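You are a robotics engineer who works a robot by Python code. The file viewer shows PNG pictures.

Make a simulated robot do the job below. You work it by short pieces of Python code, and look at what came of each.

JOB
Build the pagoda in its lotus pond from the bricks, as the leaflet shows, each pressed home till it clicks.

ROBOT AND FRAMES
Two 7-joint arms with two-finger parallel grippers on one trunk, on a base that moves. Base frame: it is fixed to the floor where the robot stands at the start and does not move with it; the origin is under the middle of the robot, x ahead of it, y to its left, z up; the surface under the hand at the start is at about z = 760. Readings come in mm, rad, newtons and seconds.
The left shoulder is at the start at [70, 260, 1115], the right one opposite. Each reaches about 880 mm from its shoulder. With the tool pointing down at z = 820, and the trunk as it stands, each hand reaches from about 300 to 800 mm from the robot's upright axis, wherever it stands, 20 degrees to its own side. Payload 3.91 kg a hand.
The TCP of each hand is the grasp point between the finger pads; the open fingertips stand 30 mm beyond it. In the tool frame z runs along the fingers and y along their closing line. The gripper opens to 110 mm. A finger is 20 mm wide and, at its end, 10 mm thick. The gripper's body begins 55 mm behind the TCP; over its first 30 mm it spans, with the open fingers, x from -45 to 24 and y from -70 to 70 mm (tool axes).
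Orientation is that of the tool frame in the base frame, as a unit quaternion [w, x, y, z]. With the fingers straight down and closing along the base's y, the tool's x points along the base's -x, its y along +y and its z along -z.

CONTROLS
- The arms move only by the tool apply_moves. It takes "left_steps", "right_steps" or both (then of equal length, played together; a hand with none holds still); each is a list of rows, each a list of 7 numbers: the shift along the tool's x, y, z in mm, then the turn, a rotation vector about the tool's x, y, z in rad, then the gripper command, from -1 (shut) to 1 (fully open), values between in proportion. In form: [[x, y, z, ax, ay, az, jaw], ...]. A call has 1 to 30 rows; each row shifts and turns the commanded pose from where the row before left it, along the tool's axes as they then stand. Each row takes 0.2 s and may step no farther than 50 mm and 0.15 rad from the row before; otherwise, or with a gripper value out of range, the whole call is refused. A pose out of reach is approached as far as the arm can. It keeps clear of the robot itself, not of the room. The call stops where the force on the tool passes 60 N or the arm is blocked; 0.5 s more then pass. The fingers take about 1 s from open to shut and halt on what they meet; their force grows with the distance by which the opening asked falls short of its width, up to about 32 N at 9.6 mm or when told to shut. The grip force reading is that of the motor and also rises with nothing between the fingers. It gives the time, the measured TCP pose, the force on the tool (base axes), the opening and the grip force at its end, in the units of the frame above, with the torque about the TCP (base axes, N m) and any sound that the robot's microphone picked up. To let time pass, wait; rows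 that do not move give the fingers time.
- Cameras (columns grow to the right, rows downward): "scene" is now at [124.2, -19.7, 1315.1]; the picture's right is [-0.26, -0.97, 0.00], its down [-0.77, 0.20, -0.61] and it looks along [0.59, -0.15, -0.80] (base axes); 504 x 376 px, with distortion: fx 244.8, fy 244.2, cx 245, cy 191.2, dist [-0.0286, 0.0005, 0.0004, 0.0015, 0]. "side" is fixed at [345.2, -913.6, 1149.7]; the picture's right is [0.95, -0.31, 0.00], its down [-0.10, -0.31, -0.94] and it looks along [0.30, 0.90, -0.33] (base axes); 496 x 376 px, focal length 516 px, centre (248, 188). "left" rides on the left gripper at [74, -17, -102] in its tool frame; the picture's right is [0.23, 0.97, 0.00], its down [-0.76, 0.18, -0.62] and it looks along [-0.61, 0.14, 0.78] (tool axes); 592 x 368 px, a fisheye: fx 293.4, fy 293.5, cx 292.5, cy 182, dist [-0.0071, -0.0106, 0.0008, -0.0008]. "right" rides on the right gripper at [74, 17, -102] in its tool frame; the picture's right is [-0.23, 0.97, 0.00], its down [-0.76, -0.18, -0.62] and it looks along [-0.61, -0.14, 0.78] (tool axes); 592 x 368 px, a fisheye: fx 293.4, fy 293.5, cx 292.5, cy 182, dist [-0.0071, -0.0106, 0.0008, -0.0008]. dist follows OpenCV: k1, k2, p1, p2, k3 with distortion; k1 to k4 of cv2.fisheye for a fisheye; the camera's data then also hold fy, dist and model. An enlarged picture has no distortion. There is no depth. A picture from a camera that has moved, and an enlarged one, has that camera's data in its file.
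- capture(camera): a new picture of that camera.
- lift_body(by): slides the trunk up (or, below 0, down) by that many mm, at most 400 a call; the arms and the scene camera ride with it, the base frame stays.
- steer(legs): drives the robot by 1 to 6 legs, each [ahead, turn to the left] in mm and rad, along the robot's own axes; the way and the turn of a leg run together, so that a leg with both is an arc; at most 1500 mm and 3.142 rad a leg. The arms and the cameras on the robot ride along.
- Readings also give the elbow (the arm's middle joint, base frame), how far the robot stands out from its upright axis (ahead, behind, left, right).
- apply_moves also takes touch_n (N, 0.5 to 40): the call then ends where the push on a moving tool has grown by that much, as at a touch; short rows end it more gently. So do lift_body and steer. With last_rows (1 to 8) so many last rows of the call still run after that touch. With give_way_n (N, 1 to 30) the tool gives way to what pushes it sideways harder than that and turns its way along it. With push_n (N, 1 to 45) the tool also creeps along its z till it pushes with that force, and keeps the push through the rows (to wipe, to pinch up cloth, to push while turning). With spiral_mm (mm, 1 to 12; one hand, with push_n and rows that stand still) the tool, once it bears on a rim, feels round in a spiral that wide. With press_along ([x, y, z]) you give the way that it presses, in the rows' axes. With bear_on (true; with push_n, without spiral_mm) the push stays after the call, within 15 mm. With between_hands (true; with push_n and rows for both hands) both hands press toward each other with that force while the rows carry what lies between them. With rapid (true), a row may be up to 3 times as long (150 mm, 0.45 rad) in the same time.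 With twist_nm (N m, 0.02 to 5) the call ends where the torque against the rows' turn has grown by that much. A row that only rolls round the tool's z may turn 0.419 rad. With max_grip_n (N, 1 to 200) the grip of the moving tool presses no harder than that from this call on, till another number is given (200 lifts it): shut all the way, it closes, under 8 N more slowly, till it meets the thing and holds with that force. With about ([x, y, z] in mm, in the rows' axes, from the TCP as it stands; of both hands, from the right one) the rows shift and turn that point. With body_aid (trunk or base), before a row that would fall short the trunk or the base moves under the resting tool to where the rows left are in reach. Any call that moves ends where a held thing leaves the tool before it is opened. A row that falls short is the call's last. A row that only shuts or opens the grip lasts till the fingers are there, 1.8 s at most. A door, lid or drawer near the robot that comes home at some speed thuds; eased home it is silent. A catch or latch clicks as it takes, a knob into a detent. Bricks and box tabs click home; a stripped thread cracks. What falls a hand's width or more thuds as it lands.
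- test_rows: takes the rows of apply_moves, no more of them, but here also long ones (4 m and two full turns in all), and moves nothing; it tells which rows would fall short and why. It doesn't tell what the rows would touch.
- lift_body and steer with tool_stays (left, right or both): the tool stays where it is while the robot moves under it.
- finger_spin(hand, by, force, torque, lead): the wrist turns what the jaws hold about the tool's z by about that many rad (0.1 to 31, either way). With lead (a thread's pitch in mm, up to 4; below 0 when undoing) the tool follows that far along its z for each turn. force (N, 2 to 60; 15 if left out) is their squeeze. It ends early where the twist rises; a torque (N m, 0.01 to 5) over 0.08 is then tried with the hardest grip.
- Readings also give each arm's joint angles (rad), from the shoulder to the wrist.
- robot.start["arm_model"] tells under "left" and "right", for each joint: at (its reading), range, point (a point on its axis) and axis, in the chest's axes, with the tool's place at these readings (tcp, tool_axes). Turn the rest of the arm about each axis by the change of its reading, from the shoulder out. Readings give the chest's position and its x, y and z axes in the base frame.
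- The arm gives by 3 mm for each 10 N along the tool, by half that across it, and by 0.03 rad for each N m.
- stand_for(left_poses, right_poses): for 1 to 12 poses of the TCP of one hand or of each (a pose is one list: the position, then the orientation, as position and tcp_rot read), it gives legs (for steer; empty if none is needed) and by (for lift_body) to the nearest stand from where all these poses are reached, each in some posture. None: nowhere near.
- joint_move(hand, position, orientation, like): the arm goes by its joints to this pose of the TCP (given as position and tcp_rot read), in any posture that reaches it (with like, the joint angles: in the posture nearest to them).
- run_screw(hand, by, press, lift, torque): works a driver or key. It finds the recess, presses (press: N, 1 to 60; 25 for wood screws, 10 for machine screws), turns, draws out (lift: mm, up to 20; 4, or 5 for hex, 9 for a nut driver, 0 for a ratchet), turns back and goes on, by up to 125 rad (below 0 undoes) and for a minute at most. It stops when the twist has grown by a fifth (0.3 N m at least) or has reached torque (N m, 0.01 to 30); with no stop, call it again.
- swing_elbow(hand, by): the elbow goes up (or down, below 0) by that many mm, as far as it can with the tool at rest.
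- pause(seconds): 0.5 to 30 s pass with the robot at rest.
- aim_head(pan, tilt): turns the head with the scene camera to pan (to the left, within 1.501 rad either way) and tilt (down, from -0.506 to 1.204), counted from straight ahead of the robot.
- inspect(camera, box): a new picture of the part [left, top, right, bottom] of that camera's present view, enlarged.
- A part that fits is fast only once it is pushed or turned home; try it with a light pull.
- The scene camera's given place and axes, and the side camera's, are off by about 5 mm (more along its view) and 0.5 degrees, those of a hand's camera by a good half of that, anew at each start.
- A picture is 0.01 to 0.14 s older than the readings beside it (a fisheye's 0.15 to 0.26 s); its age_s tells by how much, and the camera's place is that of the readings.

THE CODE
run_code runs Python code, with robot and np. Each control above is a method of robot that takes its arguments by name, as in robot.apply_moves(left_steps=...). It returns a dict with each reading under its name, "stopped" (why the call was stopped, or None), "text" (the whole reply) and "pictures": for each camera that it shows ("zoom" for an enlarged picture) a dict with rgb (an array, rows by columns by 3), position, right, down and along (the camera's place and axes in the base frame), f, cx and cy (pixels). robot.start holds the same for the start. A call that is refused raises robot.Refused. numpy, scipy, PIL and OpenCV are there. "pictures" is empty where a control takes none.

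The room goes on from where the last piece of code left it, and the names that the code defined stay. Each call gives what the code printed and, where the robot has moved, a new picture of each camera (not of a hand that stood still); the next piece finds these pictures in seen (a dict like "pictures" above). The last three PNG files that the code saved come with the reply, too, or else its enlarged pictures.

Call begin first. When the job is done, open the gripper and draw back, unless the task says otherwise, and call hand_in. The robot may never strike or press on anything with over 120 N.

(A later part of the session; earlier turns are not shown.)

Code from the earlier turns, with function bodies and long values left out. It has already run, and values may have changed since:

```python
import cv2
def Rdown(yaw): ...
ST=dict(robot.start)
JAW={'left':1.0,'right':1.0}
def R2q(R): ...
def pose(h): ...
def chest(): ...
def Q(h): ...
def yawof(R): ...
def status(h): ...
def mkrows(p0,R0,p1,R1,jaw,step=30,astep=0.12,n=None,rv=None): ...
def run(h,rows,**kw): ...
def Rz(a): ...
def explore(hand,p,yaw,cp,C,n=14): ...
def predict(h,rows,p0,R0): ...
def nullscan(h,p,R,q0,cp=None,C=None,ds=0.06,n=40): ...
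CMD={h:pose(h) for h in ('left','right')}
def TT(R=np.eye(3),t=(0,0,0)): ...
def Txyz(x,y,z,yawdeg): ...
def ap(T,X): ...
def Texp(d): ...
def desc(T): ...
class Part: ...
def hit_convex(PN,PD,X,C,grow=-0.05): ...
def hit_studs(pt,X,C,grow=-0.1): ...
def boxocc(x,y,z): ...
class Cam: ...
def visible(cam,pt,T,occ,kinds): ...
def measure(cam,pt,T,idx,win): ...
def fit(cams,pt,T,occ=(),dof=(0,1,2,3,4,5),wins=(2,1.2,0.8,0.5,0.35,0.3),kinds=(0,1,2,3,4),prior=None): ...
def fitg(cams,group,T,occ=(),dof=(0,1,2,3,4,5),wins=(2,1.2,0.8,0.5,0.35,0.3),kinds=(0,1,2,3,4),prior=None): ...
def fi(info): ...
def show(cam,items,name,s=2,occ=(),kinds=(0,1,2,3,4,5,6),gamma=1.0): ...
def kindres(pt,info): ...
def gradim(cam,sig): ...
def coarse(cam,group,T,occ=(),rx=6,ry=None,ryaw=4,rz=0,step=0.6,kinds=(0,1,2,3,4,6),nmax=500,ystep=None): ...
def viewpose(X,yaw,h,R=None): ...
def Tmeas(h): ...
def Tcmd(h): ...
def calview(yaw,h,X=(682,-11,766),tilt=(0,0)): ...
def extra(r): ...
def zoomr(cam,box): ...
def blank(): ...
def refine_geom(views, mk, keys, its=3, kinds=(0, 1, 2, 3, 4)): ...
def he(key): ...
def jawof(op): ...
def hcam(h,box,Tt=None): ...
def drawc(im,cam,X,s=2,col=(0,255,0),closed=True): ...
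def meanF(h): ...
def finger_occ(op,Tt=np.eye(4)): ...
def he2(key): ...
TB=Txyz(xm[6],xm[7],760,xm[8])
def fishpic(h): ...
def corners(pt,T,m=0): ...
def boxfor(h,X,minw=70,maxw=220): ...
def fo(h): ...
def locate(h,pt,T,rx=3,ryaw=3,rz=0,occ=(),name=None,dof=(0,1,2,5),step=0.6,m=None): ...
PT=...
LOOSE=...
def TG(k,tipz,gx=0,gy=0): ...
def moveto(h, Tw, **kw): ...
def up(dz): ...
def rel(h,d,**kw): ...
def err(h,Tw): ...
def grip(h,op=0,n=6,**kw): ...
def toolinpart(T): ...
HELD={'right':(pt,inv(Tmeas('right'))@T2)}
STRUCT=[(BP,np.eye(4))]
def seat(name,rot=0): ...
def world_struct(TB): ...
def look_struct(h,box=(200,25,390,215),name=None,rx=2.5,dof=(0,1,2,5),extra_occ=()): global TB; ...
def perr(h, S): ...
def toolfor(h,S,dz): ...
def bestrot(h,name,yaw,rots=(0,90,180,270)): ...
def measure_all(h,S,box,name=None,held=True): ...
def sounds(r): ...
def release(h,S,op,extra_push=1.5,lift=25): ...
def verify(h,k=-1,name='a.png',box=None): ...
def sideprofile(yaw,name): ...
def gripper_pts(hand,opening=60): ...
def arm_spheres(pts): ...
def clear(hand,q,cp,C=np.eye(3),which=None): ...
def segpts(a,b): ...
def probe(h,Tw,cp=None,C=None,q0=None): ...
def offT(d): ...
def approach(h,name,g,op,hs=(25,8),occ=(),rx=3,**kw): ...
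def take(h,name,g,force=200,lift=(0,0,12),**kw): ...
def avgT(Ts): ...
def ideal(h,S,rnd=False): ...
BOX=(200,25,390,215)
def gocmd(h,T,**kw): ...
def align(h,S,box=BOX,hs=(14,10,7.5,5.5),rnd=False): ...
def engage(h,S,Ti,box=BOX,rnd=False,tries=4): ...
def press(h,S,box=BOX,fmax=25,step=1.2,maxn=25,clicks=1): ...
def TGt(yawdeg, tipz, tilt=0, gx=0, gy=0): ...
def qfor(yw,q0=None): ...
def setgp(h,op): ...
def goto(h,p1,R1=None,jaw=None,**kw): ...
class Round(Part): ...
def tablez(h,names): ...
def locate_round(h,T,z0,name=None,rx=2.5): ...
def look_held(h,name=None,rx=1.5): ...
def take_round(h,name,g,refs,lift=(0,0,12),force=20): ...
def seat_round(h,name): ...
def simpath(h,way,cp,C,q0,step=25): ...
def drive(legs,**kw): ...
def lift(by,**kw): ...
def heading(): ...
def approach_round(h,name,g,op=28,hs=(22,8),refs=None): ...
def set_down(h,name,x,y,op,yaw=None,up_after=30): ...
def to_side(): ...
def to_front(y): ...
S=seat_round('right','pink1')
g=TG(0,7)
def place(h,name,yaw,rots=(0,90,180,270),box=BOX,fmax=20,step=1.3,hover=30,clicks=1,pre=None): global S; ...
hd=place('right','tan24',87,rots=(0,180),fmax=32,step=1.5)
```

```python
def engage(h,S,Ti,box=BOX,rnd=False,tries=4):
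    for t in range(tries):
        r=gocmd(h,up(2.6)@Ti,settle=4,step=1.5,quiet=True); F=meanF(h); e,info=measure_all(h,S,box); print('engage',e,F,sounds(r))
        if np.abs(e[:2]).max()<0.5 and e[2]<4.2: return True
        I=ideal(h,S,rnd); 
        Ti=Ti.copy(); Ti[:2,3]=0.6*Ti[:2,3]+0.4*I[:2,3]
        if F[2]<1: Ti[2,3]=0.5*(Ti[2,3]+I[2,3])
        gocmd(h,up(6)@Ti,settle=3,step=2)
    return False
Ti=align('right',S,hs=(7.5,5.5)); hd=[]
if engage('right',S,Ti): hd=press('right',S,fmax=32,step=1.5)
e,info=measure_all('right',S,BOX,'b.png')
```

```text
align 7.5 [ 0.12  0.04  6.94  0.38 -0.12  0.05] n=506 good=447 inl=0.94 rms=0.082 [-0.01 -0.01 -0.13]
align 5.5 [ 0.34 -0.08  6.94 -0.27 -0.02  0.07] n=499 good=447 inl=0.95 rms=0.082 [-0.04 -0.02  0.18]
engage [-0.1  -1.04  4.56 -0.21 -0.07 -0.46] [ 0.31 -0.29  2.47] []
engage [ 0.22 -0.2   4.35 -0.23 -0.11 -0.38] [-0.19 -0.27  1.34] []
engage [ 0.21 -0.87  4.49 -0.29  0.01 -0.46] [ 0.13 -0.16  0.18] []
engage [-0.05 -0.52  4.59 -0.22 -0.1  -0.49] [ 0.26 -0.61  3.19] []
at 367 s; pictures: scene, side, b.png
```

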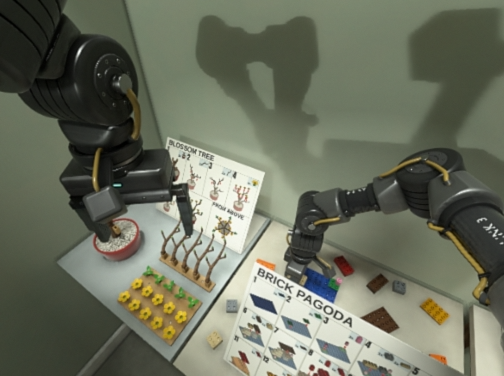

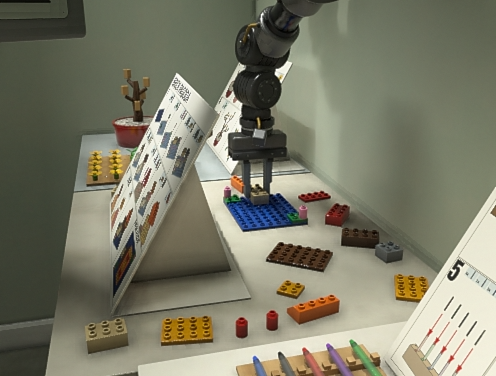

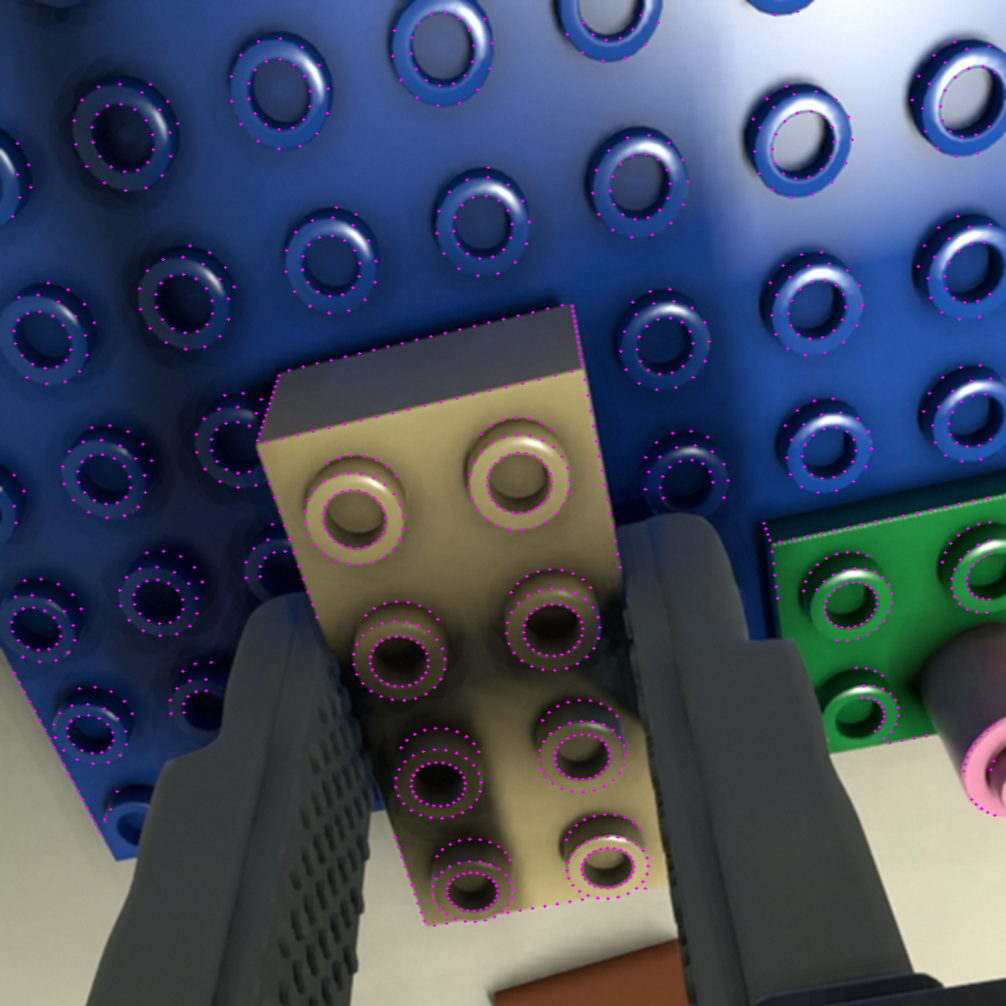

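```python
def idealp(h,S):
    d=(TB@S)[:3,3]-(Tmeas(h)@HELD[h][1])[:3,3]; return CMD[h][0]+d
def orient(h,S,box,dz=9,rnd=False,ty=0.17,tt=0.33,its=10):
    I=[]
    for i in range(its):
        e,info=measure_all(h,S,box); I.append(ideal(h,S,rnd)); print('orient',e,fi(info))
        if (rnd or abs(e[5])<ty) and np.abs(e[3:5]).max()<tt and i>0: return True
        Tn=up(dz)@avgT(I[-4:]); ang=np.degrees(np.linalg.norm(cv2.Rodrigues(CMD[h][1].T@Tn[:3,:3])[0]))
        if ang<0.6 and i>0:
            sg=(-1)**i; gocmd(h,up(1.5)@Tn@Texp([0,0,0,0.012*sg,0.012*sg,0.02*sg]),settle=1)
        gocmd(h,Tn,settle=3,step=8)
    return False
def engage2(h,S,box=BOX,tries=8,zin=4.15,tol=0.45):
    measure_all(h,S,box); I=[idealp(h,S)]
    for dz in (7.5,5.8):
        goto(h,np.mean(I,0)+[0,0,dz],settle=3,step=3); e,info=measure_all(h,S,box); I.append(idealp(h,S)); print('hover',e,fi(info),meanF(h))
    for t in range(tries):
        r=goto(h,np.mean(I[-6:],0)+[0,0,2.6],settle=4,step=1.5,quiet=True); F=meanF(h); e,info=measure_all(h,S,box); print('engage',e,F,sounds(r))
        if np.abs(e[:2]).max()<tol and e[2]<zin: return True
        p=idealp(h,S)
        if F[2]>1: p[2]=np.mean(I,0)[2]
        I.append(p)
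        goto(h,np.mean(I[-6:],0)+[0,0,6.2],settle=3,step=2); e,info=measure_all(h,S,box); I.append(idealp(h,S))
    return False
hd=[]
if orient('right',S,BOX) and engage2('right',S): hd=press('right',S,fmax=32,step=1.5)
e,info=measure_all('right',S,BOX,'b.png')
```

```text
orient [ 0.09 -0.58  6.62 -0.28 -0.02 -0.45] n=498 good=451 inl=0.97 rms=0.072
orient [-0.35 -0.1   9.3   0.39 -0.14  0.02] n=516 good=468 inl=0.96 rms=0.071
orient [0.21 0.58 8.89 0.22 0.3  0.05] n=515 good=471 inl=0.96 rms=0.068
hover [-0.62 -0.1   7.67  0.19  0.3   0.04] n=503 good=464 inl=0.97 rms=0.071 [-0.06 -0.25 -0.05]
hover [-0.57 -0.09  5.3   0.2   0.32  0.03] n=486 good=448 inl=0.97 rms=0.072 [-0.15 -0.2  -0.06]
engage [-0.16  0.08  3.9   0.11  0.21 -0.01] [-0.16 -0.96  2.83] []
0 F [-0.06 -1.52  7.48] tq [-0.01, 0.02, 0.01] e [-0.15  0.03  3.61  0.11  0.24 -0.02] Hz 37.1 []
1 F [ 0.05 -1.94 10.38] tq [-0.01, 0.01, 0.02] e [-0.17  0.07  3.62  0.1   0.21 -0.  ] Hz 37.0 []
DEVIATION [684.1  35.9 806.5] [685.17  38.73 800.91]
2 F [-0.08 -2.17 13.02] tq [-0.07, 0.03, 0.05] e [-0.16  0.03  3.48  0.11  0.24 -0.02] Hz 37.1 []
DEVIATION [684.1  36.  806.4] [685.17  38.73 799.41]
3 F [ 0.02 -2.62 15.22] tq [-0.08, 0.03, 0.01] e [-0.16  0.07  3.47  0.01  0.28 -0.02] Hz 37.0 []
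DEVIATION [683.4  37.  806.6] [685.17  38.73 797.91]
4 F [-0.41 -3.82 19.54] tq [-0.06, -0.01, 0.01] e [-0.14  0.03  3.23 -0.06  0.39 -0.07] Hz 37.1 []
DEVIATION [683.4  37.1 806.4] [685.17  38.73 796.41]
5 F [-0.49 -3.79 21.62] tq [-0.11, 0.0, 0.01] e [-0.15  0.07  3.15 -0.07  0.36 -0.04] Hz 37.0 []
DEVIATION [683.3  37.1 806.2] [685.17  38.73 794.91]
6 F [ 0.59 -3.23 23.81] tq [-0.11, -0.03, 0.0] e [-0.13  0.03  2.87 -0.21  0.38 -0.06] Hz 37.1 []
DEVIATION [684.6  37.2 803.9] [685.17  38.73 793.41]
7 F [ 0.99 -2.95 21.2 ] tq [-0.12, 0.0, 0.06] e [-0.36  0.13  0.67 -0.05  0.45 -0.08] Hz 36.8 ['heard: click']
at 382 s; pictures: scene, right, side, b.png
```

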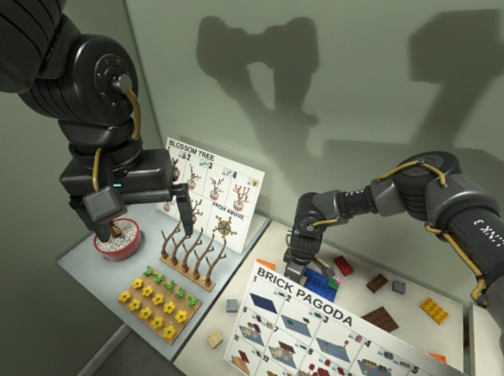

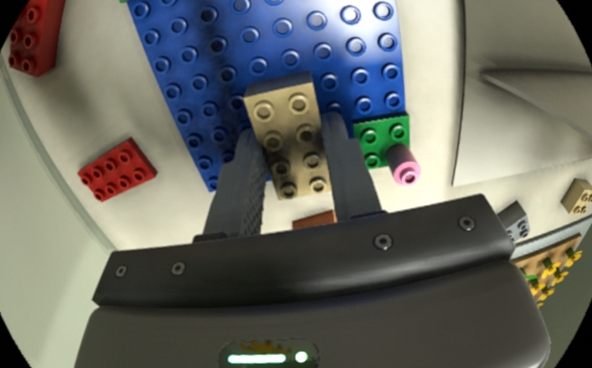

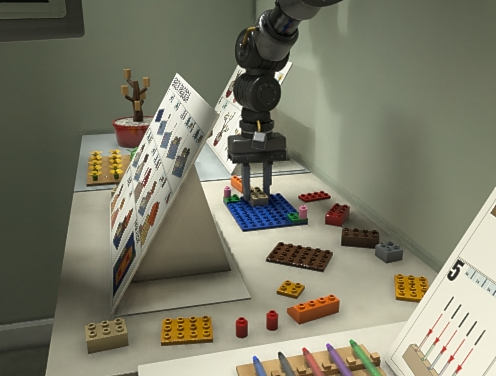

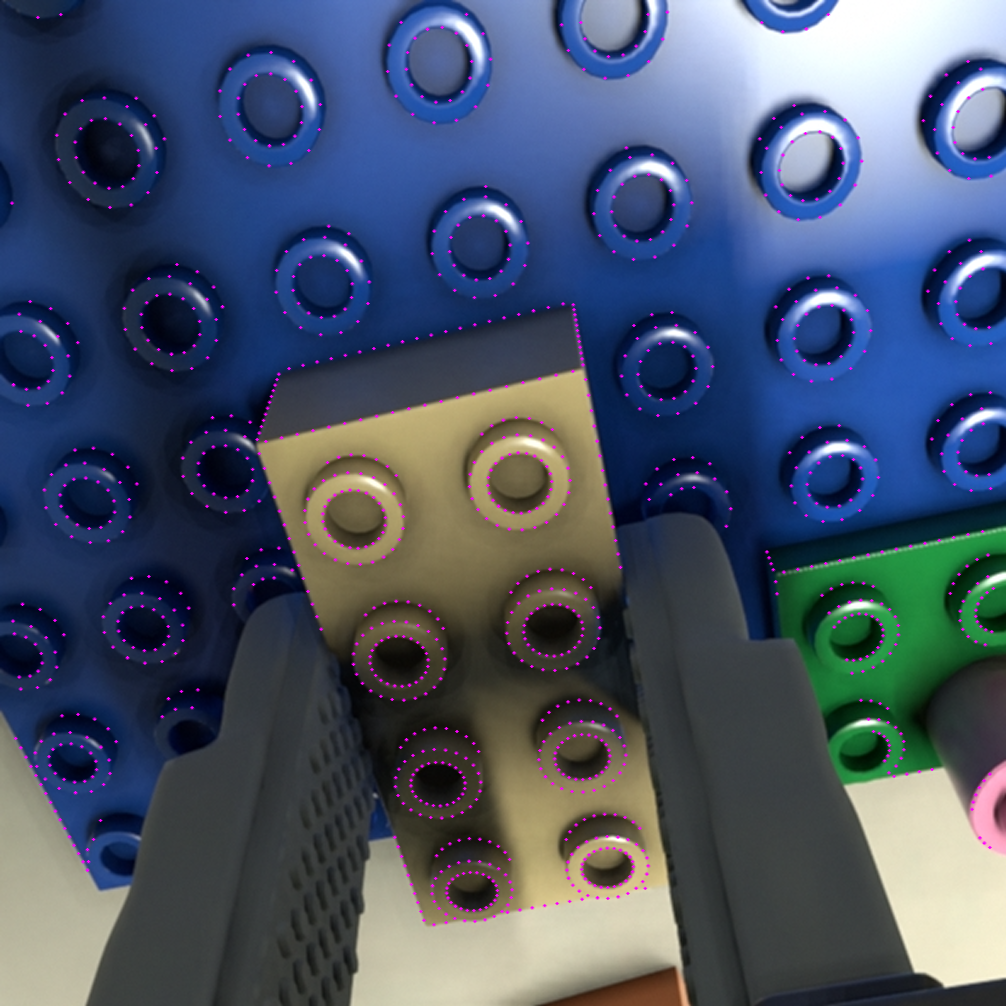

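```python
def _goto(h,p1,R1=None,jaw=None,step=30,astep=0.12,n=None,minclr=12,settle=0,quiet=False,**kw):
    p0,R0=CMD[h]; p1=np.array(p1,float)
    if R1 is None: R1=R0
    if np.isscalar(R1): R1=Rdown(np.radians(R1))
    if jaw is None: jaw=JAW[h]
    rows=mkrows(p0,R0,p1,R1,jaw,step,astep,n)
    w,q=predict(h,rows,p0,R0)
    bad={k:v for k,v in w.items() if min(v)<minclr}
    if bad: raise RuntimeError(f'clearance {bad} q={q}')
    rows+= [[0,0,0,0,0,0,float(jaw)]]*settle
    while rows:
        r=run(h,rows[:30],**kw); rows=rows[30:]
        if r['stopped']: break
    if r['stopped']: CMD[h]=pose(h); raise RuntimeError('STOPPED '+str(r['stopped'])+str(extra(r)))
    CMD[h]=(p1,R1); ex=extra(r)
    if ex and not quiet: print(ex)
    if np.linalg.norm(pose(h)[0]-CMD[h][0])>7+0.55*np.linalg.norm(ST[h+'_ft_force']): raise RuntimeError(f'DEVIATION {pose(h)[0]} {CMD[h][0]} {ex}')
    return r
def release(h,S,op,extra_push=1.5,lift=25):
    if extra_push: r=rel(h,(0,0,-extra_push),settle=4,quiet=True); print('extra',meanF(h),sounds(r))
    for i in range(5):
        F=meanF(h)
        if F[2]<3: break
        r=rel(h,(0,0,max(1.0,(F[2]-1.5)*0.36)),settle=4,step=2.5,quiet=True); print('unload',meanF(h),sounds(r))
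    grip(h,op,n=5); pt=HELD[h][0]; HELD[h]=None; STRUCT.append((pt,S))
    r=rel(h,(0,0,lift),step=6,settle=3)
release('right',S,39,extra_push=2,lift=30); verify('right'); del LOOSE['tan24']
for hd_ in (34,26):
  C=Rz(np.radians(hd_)); cp=chest()[0]
  for n in ['greyR','brown24','red24','redpl','yelB','brown46','slopeL','slopeR','yel22']:
    o=[]
    for k in range(4):
        for tl in (0,12):
            Tw=LOOSE[n][1]@TGt(90*k,7,tl); yw=yawof(Tw[:3,:3])%360; setgp('right',76 if n in('yelB','brown46','slopeL','slopeR') else 42)
            ok,q,c=probe('right',Tw,cp,C,qfor(yw)); o.append(f"{k}/{yw:.0f}/{tl}:"+(str(min([min(v) for v in c.values()]+[60])) if ok else 'x'))
    print(hd_,n,' '.join(o))
```

```text
extra [ 1.14 -4.28 26.09] []
unload [ 0.64 -1.04  6.78] []
unload [-0.26 -0.04  2.48] []
opening 39.3 grip 0.2 F [ 0.42 -0.01  0.61] []
verify: struct xyz=[681.95, -11.35, 759.32] yaw=-92.65 zax=[0.0, 0.0, 1.0] n=742 good=668 inl=0.95 rms=0.075 | part off [-0.15  0.07  0.42] [ 0.    0.   -0.08] n=398 good=378 inl=0.97 rms=0.090
34 greyR 0/4/0:-16 0/4/12:14 1/94/0:-15 1/94/12:-15 2/184/0:-15 2/184/12:-53 3/274/0:-15 3/274/12:-12
34 brown24 0/330/0:2 0/330/12:33 1/60/0:2 1/60/12:12 2/150/0:1 2/150/12:-30 3/240/0:2 3/240/12:-12
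34 red24 0/317/0:4 0/317/12:20 1/47/0:3 1/47/12:13 2/137/0:1 2/137/12:-28 3/227/0:1 3/227/12:-21
34 redpl 0/7/0:3 0/7/12:27 1/97/0:2 1/97/12:-5 2/187/0:2 2/187/12:-42 3/277/0:2 3/277/12:1
34 yelB 0/58/0:9 0/58/12:17 1/148/0:1 1/148/12:-23 2/238/0:3 2/238/12:-15 3/328/0:x 3/328/12:x
34 brown46 0/319/0:54 0/319/12:44 1/49/0:54 1/49/12:60 2/139/0:54 2/139/12:60 3/229/0:54 3/229/12:43
34 slopeL 0/187/0:24 0/187/12:17 1/277/0:34 1/277/12:20 2/7/0:24 2/7/12:28 3/97/0:43 3/97/12:59
34 slopeR 0/279/0:60 0/279/12:59 1/9/0:60 1/9/12:51 2/99/0:60 2/99/12:60 3/189/0:60 3/189/12:60
34 yel22 0/45/0:54 0/45/12:34 1/135/0:54 1/135/12:60 2/225/0:54 2/225/12:60 3/315/0:42 3/315/12:17
26 greyR 0/4/0:-12 0/4/12:14 1/94/0:-10 1/94/12:-15 2/184/0:-10 2/184/12:-48 3/274/0:-10 3/274/12:-6
26 brown24 0/330/0:8 0/330/12:33 1/60/0:4 1/60/12:12 2/150/0:1 2/150/12:-28 3/240/0:2 3/240/12:-8
26 red24 0/317/0:5 0/317/12:20 1/47/0:3 1/47/12:13 2/137/0:1 2/137/12:-28 3/227/0:1 3/227/12:-21
26 redpl 0/7/0:3 0/7/12:27 1/97/0:2 1/97/12:-5 2/187/0:2 2/187/12:x 3/277/0:2 3/277/12:x
26 yelB 0/58/0:9 0/58/12:17 1/148/0:1 1/148/12:-22 2/238/0:3 2/238/12:-10 3/328/0:x 3/328/12:x
26 brown46 0/319/0:60 0/319/12:57 1/49/0:60 1/49/12:60 2/139/0:60 2/139/12:60 3/229/0:60 3/229/12:60
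26 slopeL 0/187/0:24 0/187/12:17 1/277/0:34 1/277/12:x 2/7/0:24 2/7/12:28 3/97/0:43 3/97/12:59
26 slopeR 0/279/0:60 0/279/12:59 1/9/0:60 1/9/12:51 2/99/0:60 2/99/12:60 3/189/0:60 3/189/12:60
26 yel22 0/45/0:54 0/45/12:34 1/135/0:54 1/135/12:60 2/225/0:54 2/225/12:60 3/315/0:42 3/315/12:17
at 389 s; pictures: scene, right, side, a.png
```

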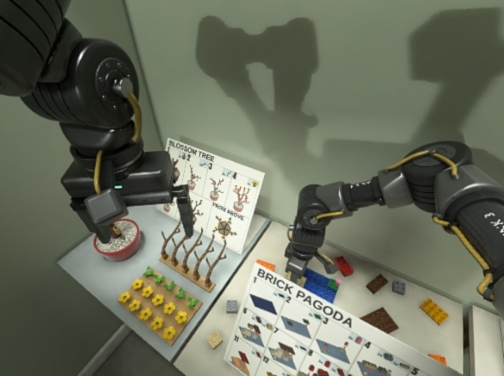

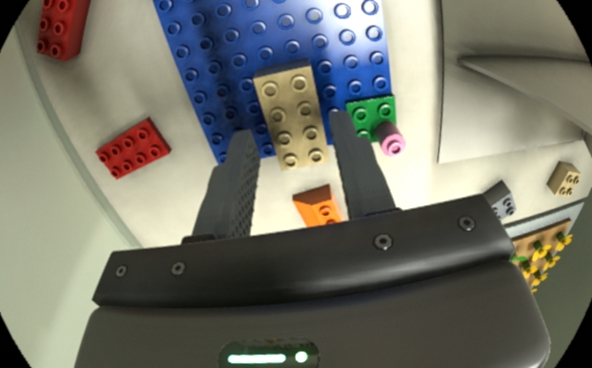

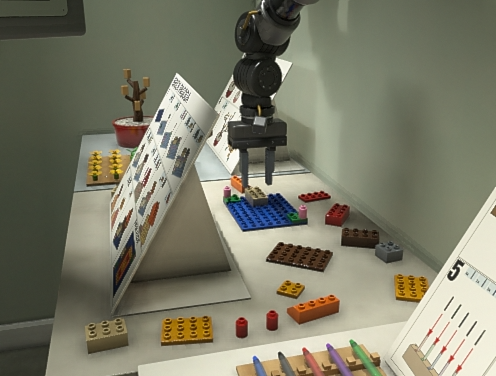

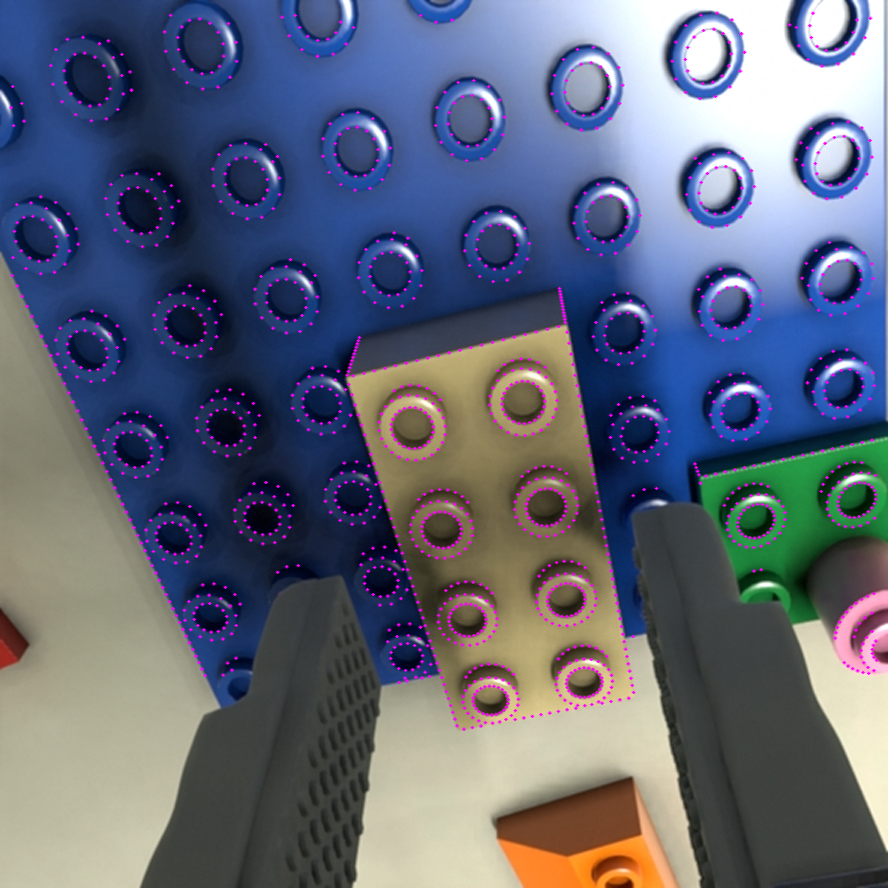

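```python
goto('right',(690,-20,890)); drive([[0,np.radians(25)-heading()]],tool_stays='right'); status('right')
goto('right',(700,-200,880),60,jaw=jawof(37)); status('right')
g=TGt(0,8.5,18); Tw=LOOSE['greyR'][1]@g
goto('right',(735,-255,860),Tw[:3,:3],settle=2); status('right')
for n in ['brown24','greyR','yelB']:
    k,T=LOOSE[n]; T,info=locate('right',PT[k],T,rx=12,ryaw=12); print(n,desc(T),fi(info))
    if info['inl']>0.85 and info['ng']>80: LOOSE[n]=(k,T)
T=approach('right','greyR',g,37,hs=((-15,0,36),(-2,0,20))); status('right')
```

```text
drive None [166.4, -73.2, 0.443] []
right t=392.5 p=[689.3 -22.1 891. ] yaw=86.76 zax=[-0.0015, -0.0042, -1.0] open=39.3 grip=0.1 F=[0.7, 0.7, -0.7] stop=None
   q=[ 1.57  0.35 -2.1   1.71 -1.05 -0.07  1.84] chest=[ 168.1  -75.6 1293.2] clr={'wall': (70, 100)}
right t=394.2 p=[ 699.9 -198.4  880.3] yaw=60.16 zax=[-0.0027, 0.0007, -1.0] open=36.6 grip=0.0 F=[0.0, -0.7, -0.3] stop=None
   q=[ 1.55  0.81 -2.16  1.94 -1.   -0.22  2.03] chest=[ 167.8  -75.9 1295.2] clr={'wall': (72, 94)}
right t=396.4 p=[ 735.2 -254.   860.8] yaw=3.57 zax=[0.3037, 0.0214, -0.9525] open=36.6 grip=0.0 F=[-0.1, 0.2, -0.1] stop=None
   q=[ 1.4   1.01 -2.06  2.   -0.91 -0.63  2.81] chest=[ 166.8  -76.  1294.2] clr={}
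brown24 xyz=[793.65, -197.07, 760.49] yaw=-30.03 zax=[0.0, 0.0, 1.0] n=317 good=296 inl=0.94 rms=0.063
greyR xyz=[811.41, -258.86, 760.82] yaw=3.60 zax=[0.0, 0.0, 1.0] n=249 good=248 inl=1.00 rms=0.083
yelB xyz=[785.31, -359.81, 760.92] yaw=58.57 zax=[0.0, 0.0, 1.0] n=582 good=467 inl=0.89 rms=0.088
greyR xyz=[809.88, -257.4, 759.82] yaw=3.97 zax=[0.0, 0.0, 1.0] n=248 good=223 inl=0.95 rms=0.078 err [-1.26 -0.45  0.04  0.34  0.31  0.31]
greyR xyz=[810.69, -260.02, 759.51] yaw=4.01 zax=[0.0, 0.0, 1.0] n=248 good=226 inl=0.96 rms=0.089 err [ 0.55 -0.38  0.42 -0.26  0.07 -0.21]
right t=399.0 p=[ 798.8 -260.3  816.4] yaw=4.13 zax=[0.3093, 0.0271, -0.9506] open=36.6 grip=0.0 F=[0.3, -0.1, 0.3] stop=None
   q=[ 1.31  0.96 -2.03  1.69 -0.73 -0.5   2.57] chest=[ 166.7  -75.5 1294.3] clr={'wall': (47, 28)}
at 399 s; pictures: scene, right, left, side, a.png
```

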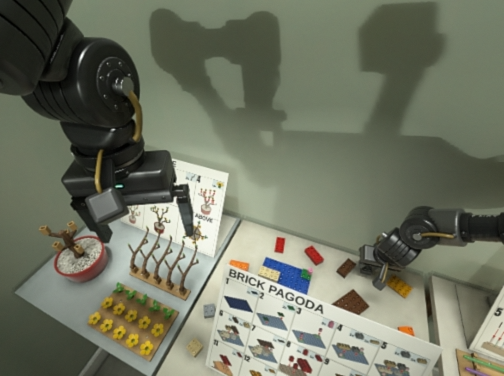

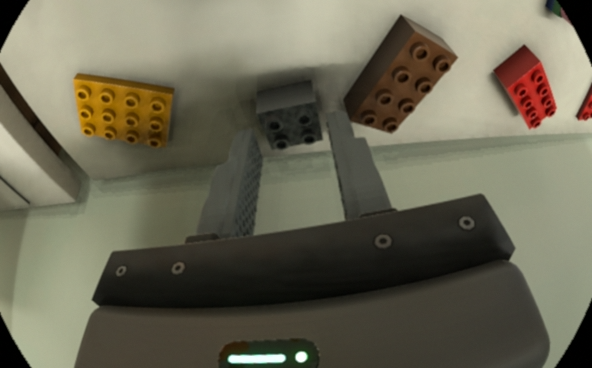

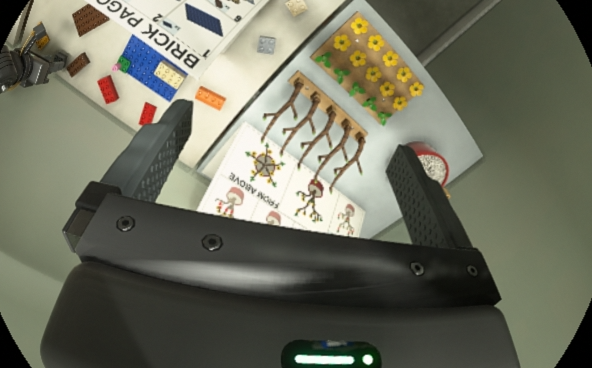

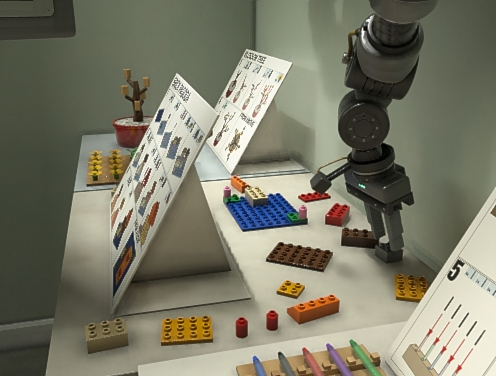

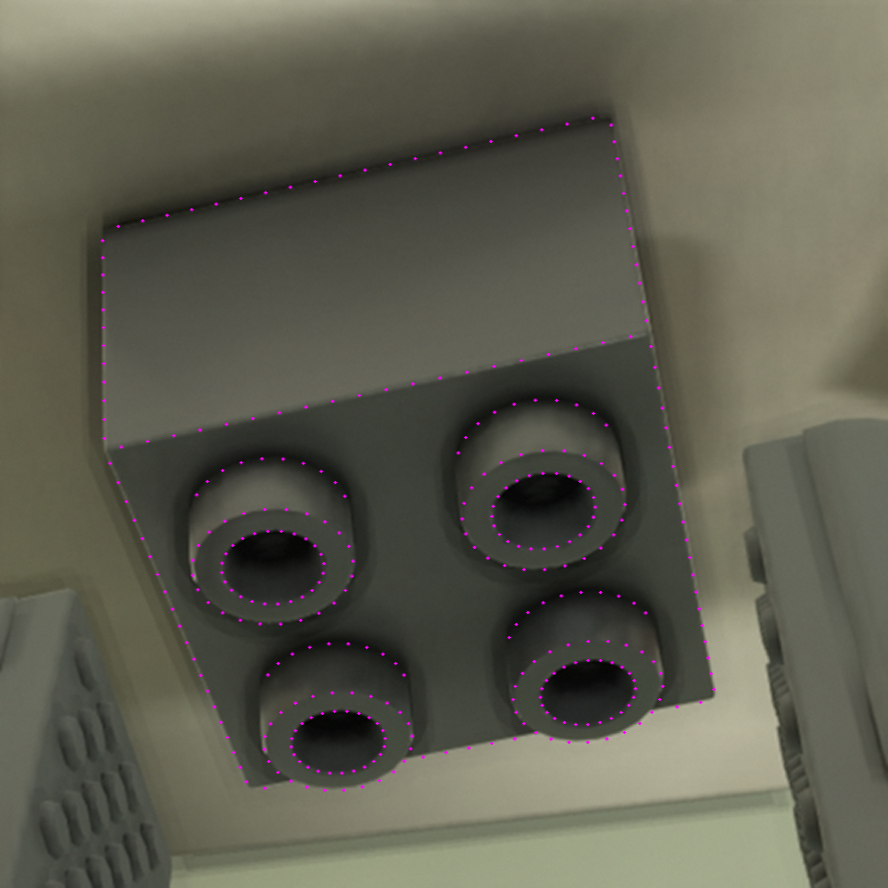

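```python
T=approach('right','greyR',g,37,hs=((0,0,14),(0,0,6))); print(meanF('right'))
take('right','greyR',g,lift=(-2,0,28))
```

```text
greyR xyz=[809.13, -258.95, 759.53] yaw=3.69 zax=[0.0, 0.0, 1.0] n=248 good=214 inl=0.91 rms=0.082 err [-0.71  0.45 -1.16 -0.1  -0.15 -0.04]
greyR xyz=[810.48, -258.06, 759.27] yaw=3.88 zax=[0.0, 0.0, 1.0] n=248 good=223 inl=0.94 rms=0.082 err [ 1.04 -0.39  1.09  0.38 -0.02 -0.  ]
[ 0.22 -0.08 -0.24]
F [ 0.18 -0.06 -0.17]
before xyz=[-8.83, -0.68, 37.78] yaw=179.86 zax=[0.3066, 0.0013, -0.9518] n=249 good=228 inl=0.97 rms=0.089
opening 30.7 grip 32.0 F [ 0.1  -0.1   0.08] []
after xyz=[-8.63, 0.03, 37.42] yaw=179.98 zax=[0.3066, 0.004, -0.9518] n=210 good=190 inl=0.95 rms=0.094
held xyz=[-8.9, 0.16, 37.71] yaw=179.87 zax=[0.3106, 0.004, -0.9505] n=210 good=179 inl=0.92 rms=0.054 30.7
right t=405.8 p=[ 799.6 -259.9  826.4] yaw=3.68 zax=[0.3057, 0.0238, -0.9518] open=30.7 grip=32.1 F=[0.4, 0.2, -0.2] stop=None
   q=[ 1.33  0.96 -2.03  1.7  -0.76 -0.48  2.59] chest=[ 167.   -76.3 1293.1] clr={'wall': (45, 26)}
at 406 s; pictures: scene, right, side, a.png
```

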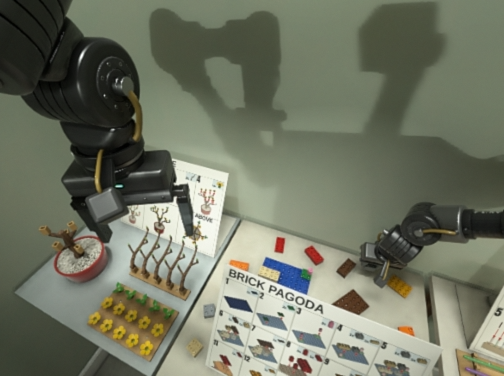

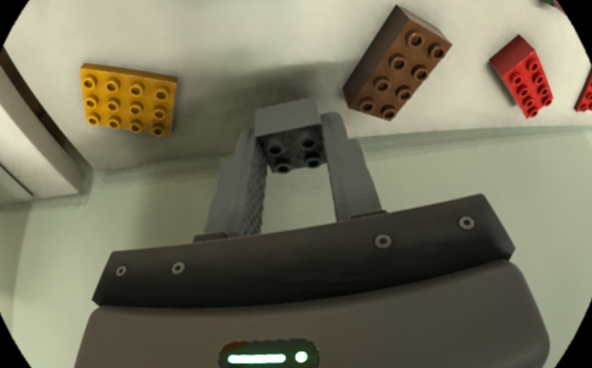

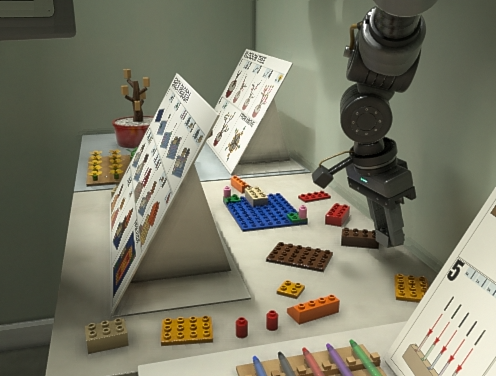

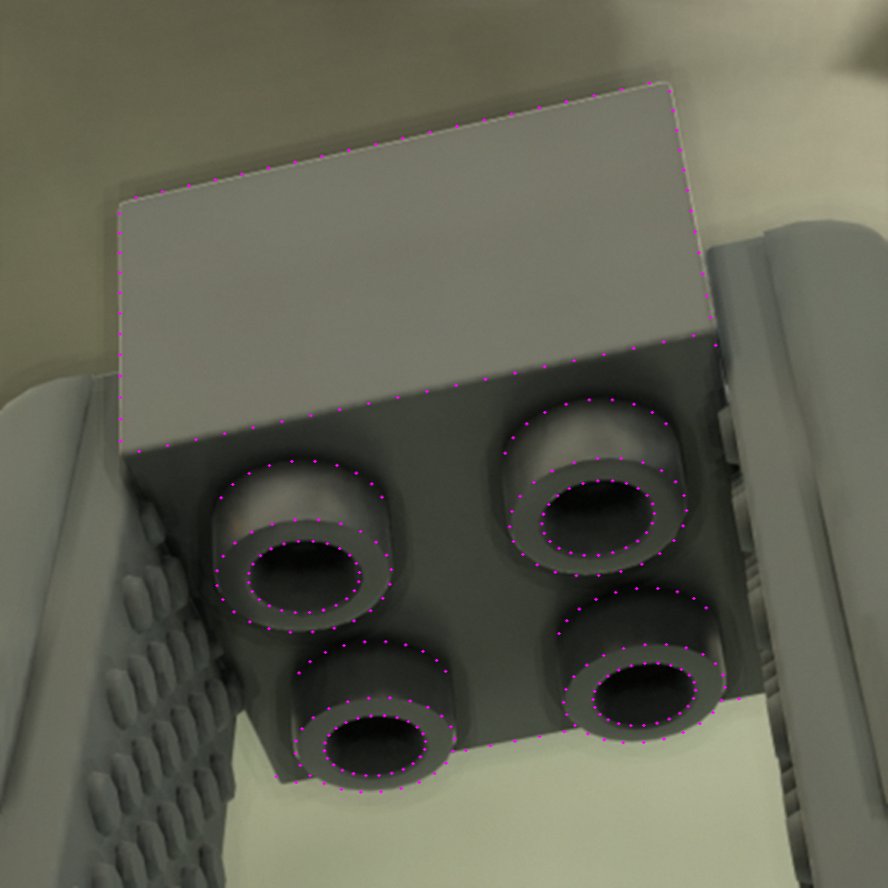

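```python
def place(h,name,yaw,rots=(0,90,180,270),box=BOX,fmax=20,step=1.3,hover=30,clicks=1,ty=0.17,tt=0.33):
    global S
    S=bestrot(h,name,yaw,rots); Tw=toolfor(h,S,hover)
    moveto(h,up(20)@Tw); moveto(h,Tw,settle=3,step=10); status(h)
    look_held(h); T,info=look_struct(h,box,rx=4,name='a.png'); print(desc(T),fi(info))
    moveto(h,toolfor(h,S,15),settle=3,step=8); hd=[]
    if orient(h,S,box,ty=ty,tt=tt) and engage2(h,S,box): hd=press(h,S,box,fmax=fmax,step=step,clicks=clicks)
    e,info=measure_all(h,S,box,'b.png'); return hd
rel('right',(-40,0,35)); 
Tw=toolfor('right',bestrot('right','grey1',87),60); goto('right',(700,-150,875),Tw[:3,:3]); status('right')
hd=place('right','grey1',87,fmax=19,ty=0.3)
```

```text
right t=409.8 p=[ 699.4 -147.9  874.5] yaw=87.09 zax=[0.012, 0.311, -0.9503] open=30.7 grip=32.1 F=[-0.2, -0.1, -0.5] stop=None
   q=[ 1.47  0.92 -2.09  1.96 -0.7  -0.23  1.4 ] chest=[ 167.8  -75.4 1290.7] clr={}
right t=412.4 p=[679.3 -35.2 833.8] yaw=87.41 zax=[0.0082, 0.3085, -0.9512] open=30.7 grip=32.0 F=[-0.9, 0.6, -0.3] stop=None
   q=[ 1.36  0.59 -2.05  1.78 -0.68 -0.29  1.54] chest=[ 166.4  -75.7 1294.6] clr={'wall': (71, 100)}
xyz=[680.44, -11.29, 759.54] yaw=-92.71 zax=[0.0, 0.0, 1.0] n=1115 good=982 inl=0.93 rms=0.091
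Traceback (most recent call last):
  File "code66", line 8, in place
    if orient(h,S,box,ty=ty,tt=tt) and engage2(h,S,box): hd=press(h,S,box,fmax=fmax,step=step,clicks=clicks)
       ~~~~~~^^^^^^^^^^^^^^^^^^^^^
  File "code62", line 7, in orient
    e,info=measure_all(h,S,box); I.append(ideal(h,S,rnd)); print('orient',e,fi(info))
           ~~~~~~~~~~~^^^^^^^^^
  File "code34", line 4, in measure_all
    T,info=look_struct(h,box,name=name,rx=1.8); return perr(h,S),info
           ~~~~~~~~~~~^^^^^^^^^^^^^^^^^^^^^^^^
  File "code33", line 24, in look_struct
    else: raise RuntimeError('poor structure fit '+fi(info)+desc(T))
          ^^^^^^^^^^^^^^^^^^^^^^^^^^^^^^^^^^^^^^^^^^^^^^^^^^^^^^^^^^
RuntimeError: poor structure fit n=1097 good=436 inl=0.54 rms=0.112xyz=[682.65, -11.1, 761.29] yaw=-93.30 zax=[0.0, 0.0, 1.0]
at 414 s; pictures: scene, right, side, a.png
```

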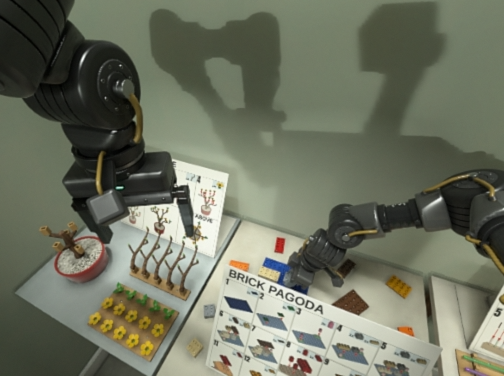

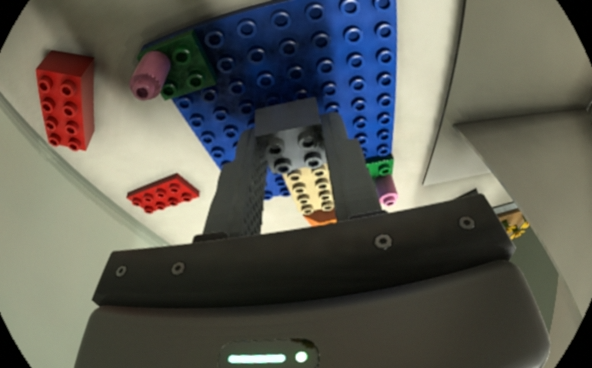

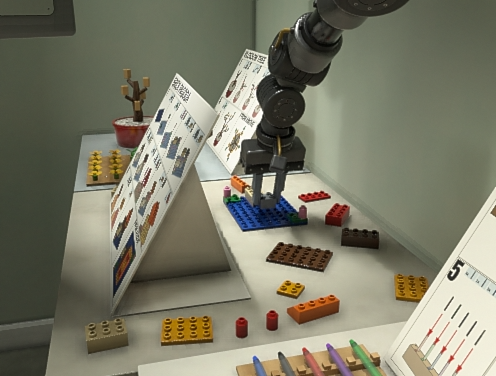

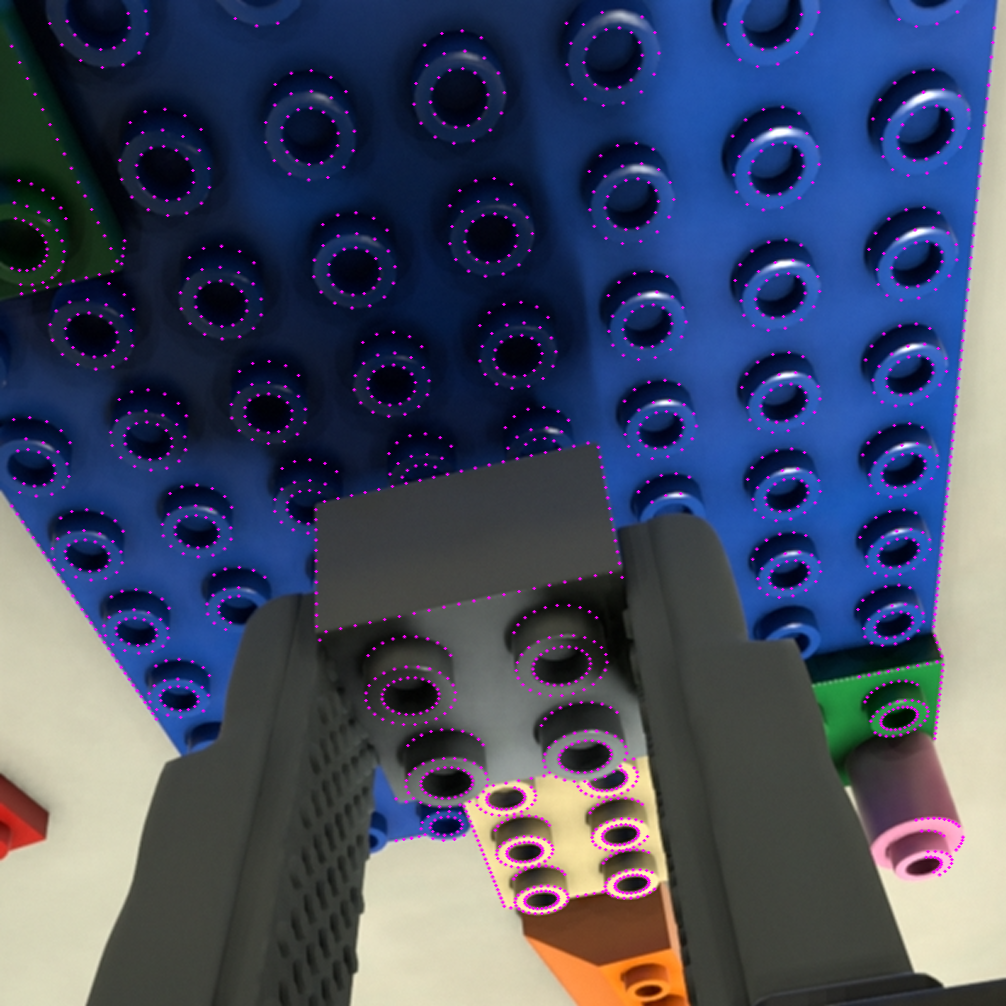

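```python
def look_struct(h,box=(200,25,390,215),name=None,rx=2.5,dof=(0,1,2,5),extra_occ=()):
    global TB
    cam=hcam(h,box); occ=fo(h)+list(extra_occ); hl=[]
    if HELD.get(h): hl=[(HELD[h][0],Tmeas(h)@HELD[h][1])]
    for r_,z_,y_ in ((max(rx,2.4),1.0,0.6),(4.8,2.9,1.2)):
        T,sc=coarse(cam,STRUCT,TB,occ+hl,rx=r_,ryaw=y_,rz=z_,step=0.6)
        T,info=fitg(cam,STRUCT,T,occ+hl,dof=dof,wins=(0.9,0.7,0.5,0.35,0.3),prior=[9,9,3,.004,.004,1])
        if info['inl']>0.82: break
    if name: show(cam,world_struct(T)+hl,name,occ=occ,s=1.7)
    if info['inl']>0.72 and info['ng']>80: TB=Txyz(*T[:3,3],np.degrees(np.arctan2(T[1,0],T[0,0])))
    else: raise RuntimeError('poor structure fit '+fi(info)+desc(T))
    info['cam']=cam
    return T,info
hd=[]
if orient('right',S,BOX,ty=0.3) and engage2('right',S): hd=press('right',S,fmax=19,step=1.3)
e,info=measure_all('right',S,BOX,'b.png')
```

```text
orient [-0.57 -0.28 15.54 -0.07 -0.01 -0.34] n=1117 good=941 inl=0.87 rms=0.093
orient [-0.02  0.4   8.29 -0.06  0.09  0.16] n=1036 good=882 inl=0.88 rms=0.090
hover [-0.   -0.08  7.8  -0.08  0.08  0.14] n=1031 good=877 inl=0.88 rms=0.093 [-0.25 -0.07  0.05]
hover [ 0.01 -0.31  5.64 -0.09  0.09  0.11] n=1004 good=862 inl=0.89 rms=0.091 [ 0.33 -0.12  0.05]
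engage [-0.04 -0.04  3.21 -0.11  0.06 -0.11] [-0.32 -0.34  1.92] []
0 F [-0.65 -0.75  5.19] tq [0.01, -0.04, 0.0] e [ 0.09 -0.06  3.05 -0.04 -0.15 -0.12] Hz 38.6 []
1 F [-0.58 -1.3   7.2 ] tq [0.0, 0.01, -0.02] e [ 0.09 -0.07  2.9  -0.02 -0.13 -0.09] Hz 38.6 []
2 F [-1.04 -1.8   9.4 ] tq [0.0, 0.01, 0.0] e [ 0.17 -0.08  2.65 -0.08 -0.27 -0.07] Hz 38.6 []
3 F [-1.22 -1.67 10.24] tq [0.02, 0.08, -0.03] e [ 0.18 -0.07  1.67 -0.05 -0.29 -0.03] Hz 38.6 []
4 F [-1.02 -1.51 10.1 ] tq [0.04, 0.06, -0.01] e [ 0.17 -0.05  0.69 -0.03 -0.31 -0.01] Hz 38.6 []
5 F [-1.12 -1.87 12.88] tq [-0.04, 0.01, 0.0] e [ 0.11 -0.06 -0.01 -0.09 -0.17 -0.02] Hz 38.6 ['heard: click']
at 424 s; pictures: scene, right, side, b.png
```

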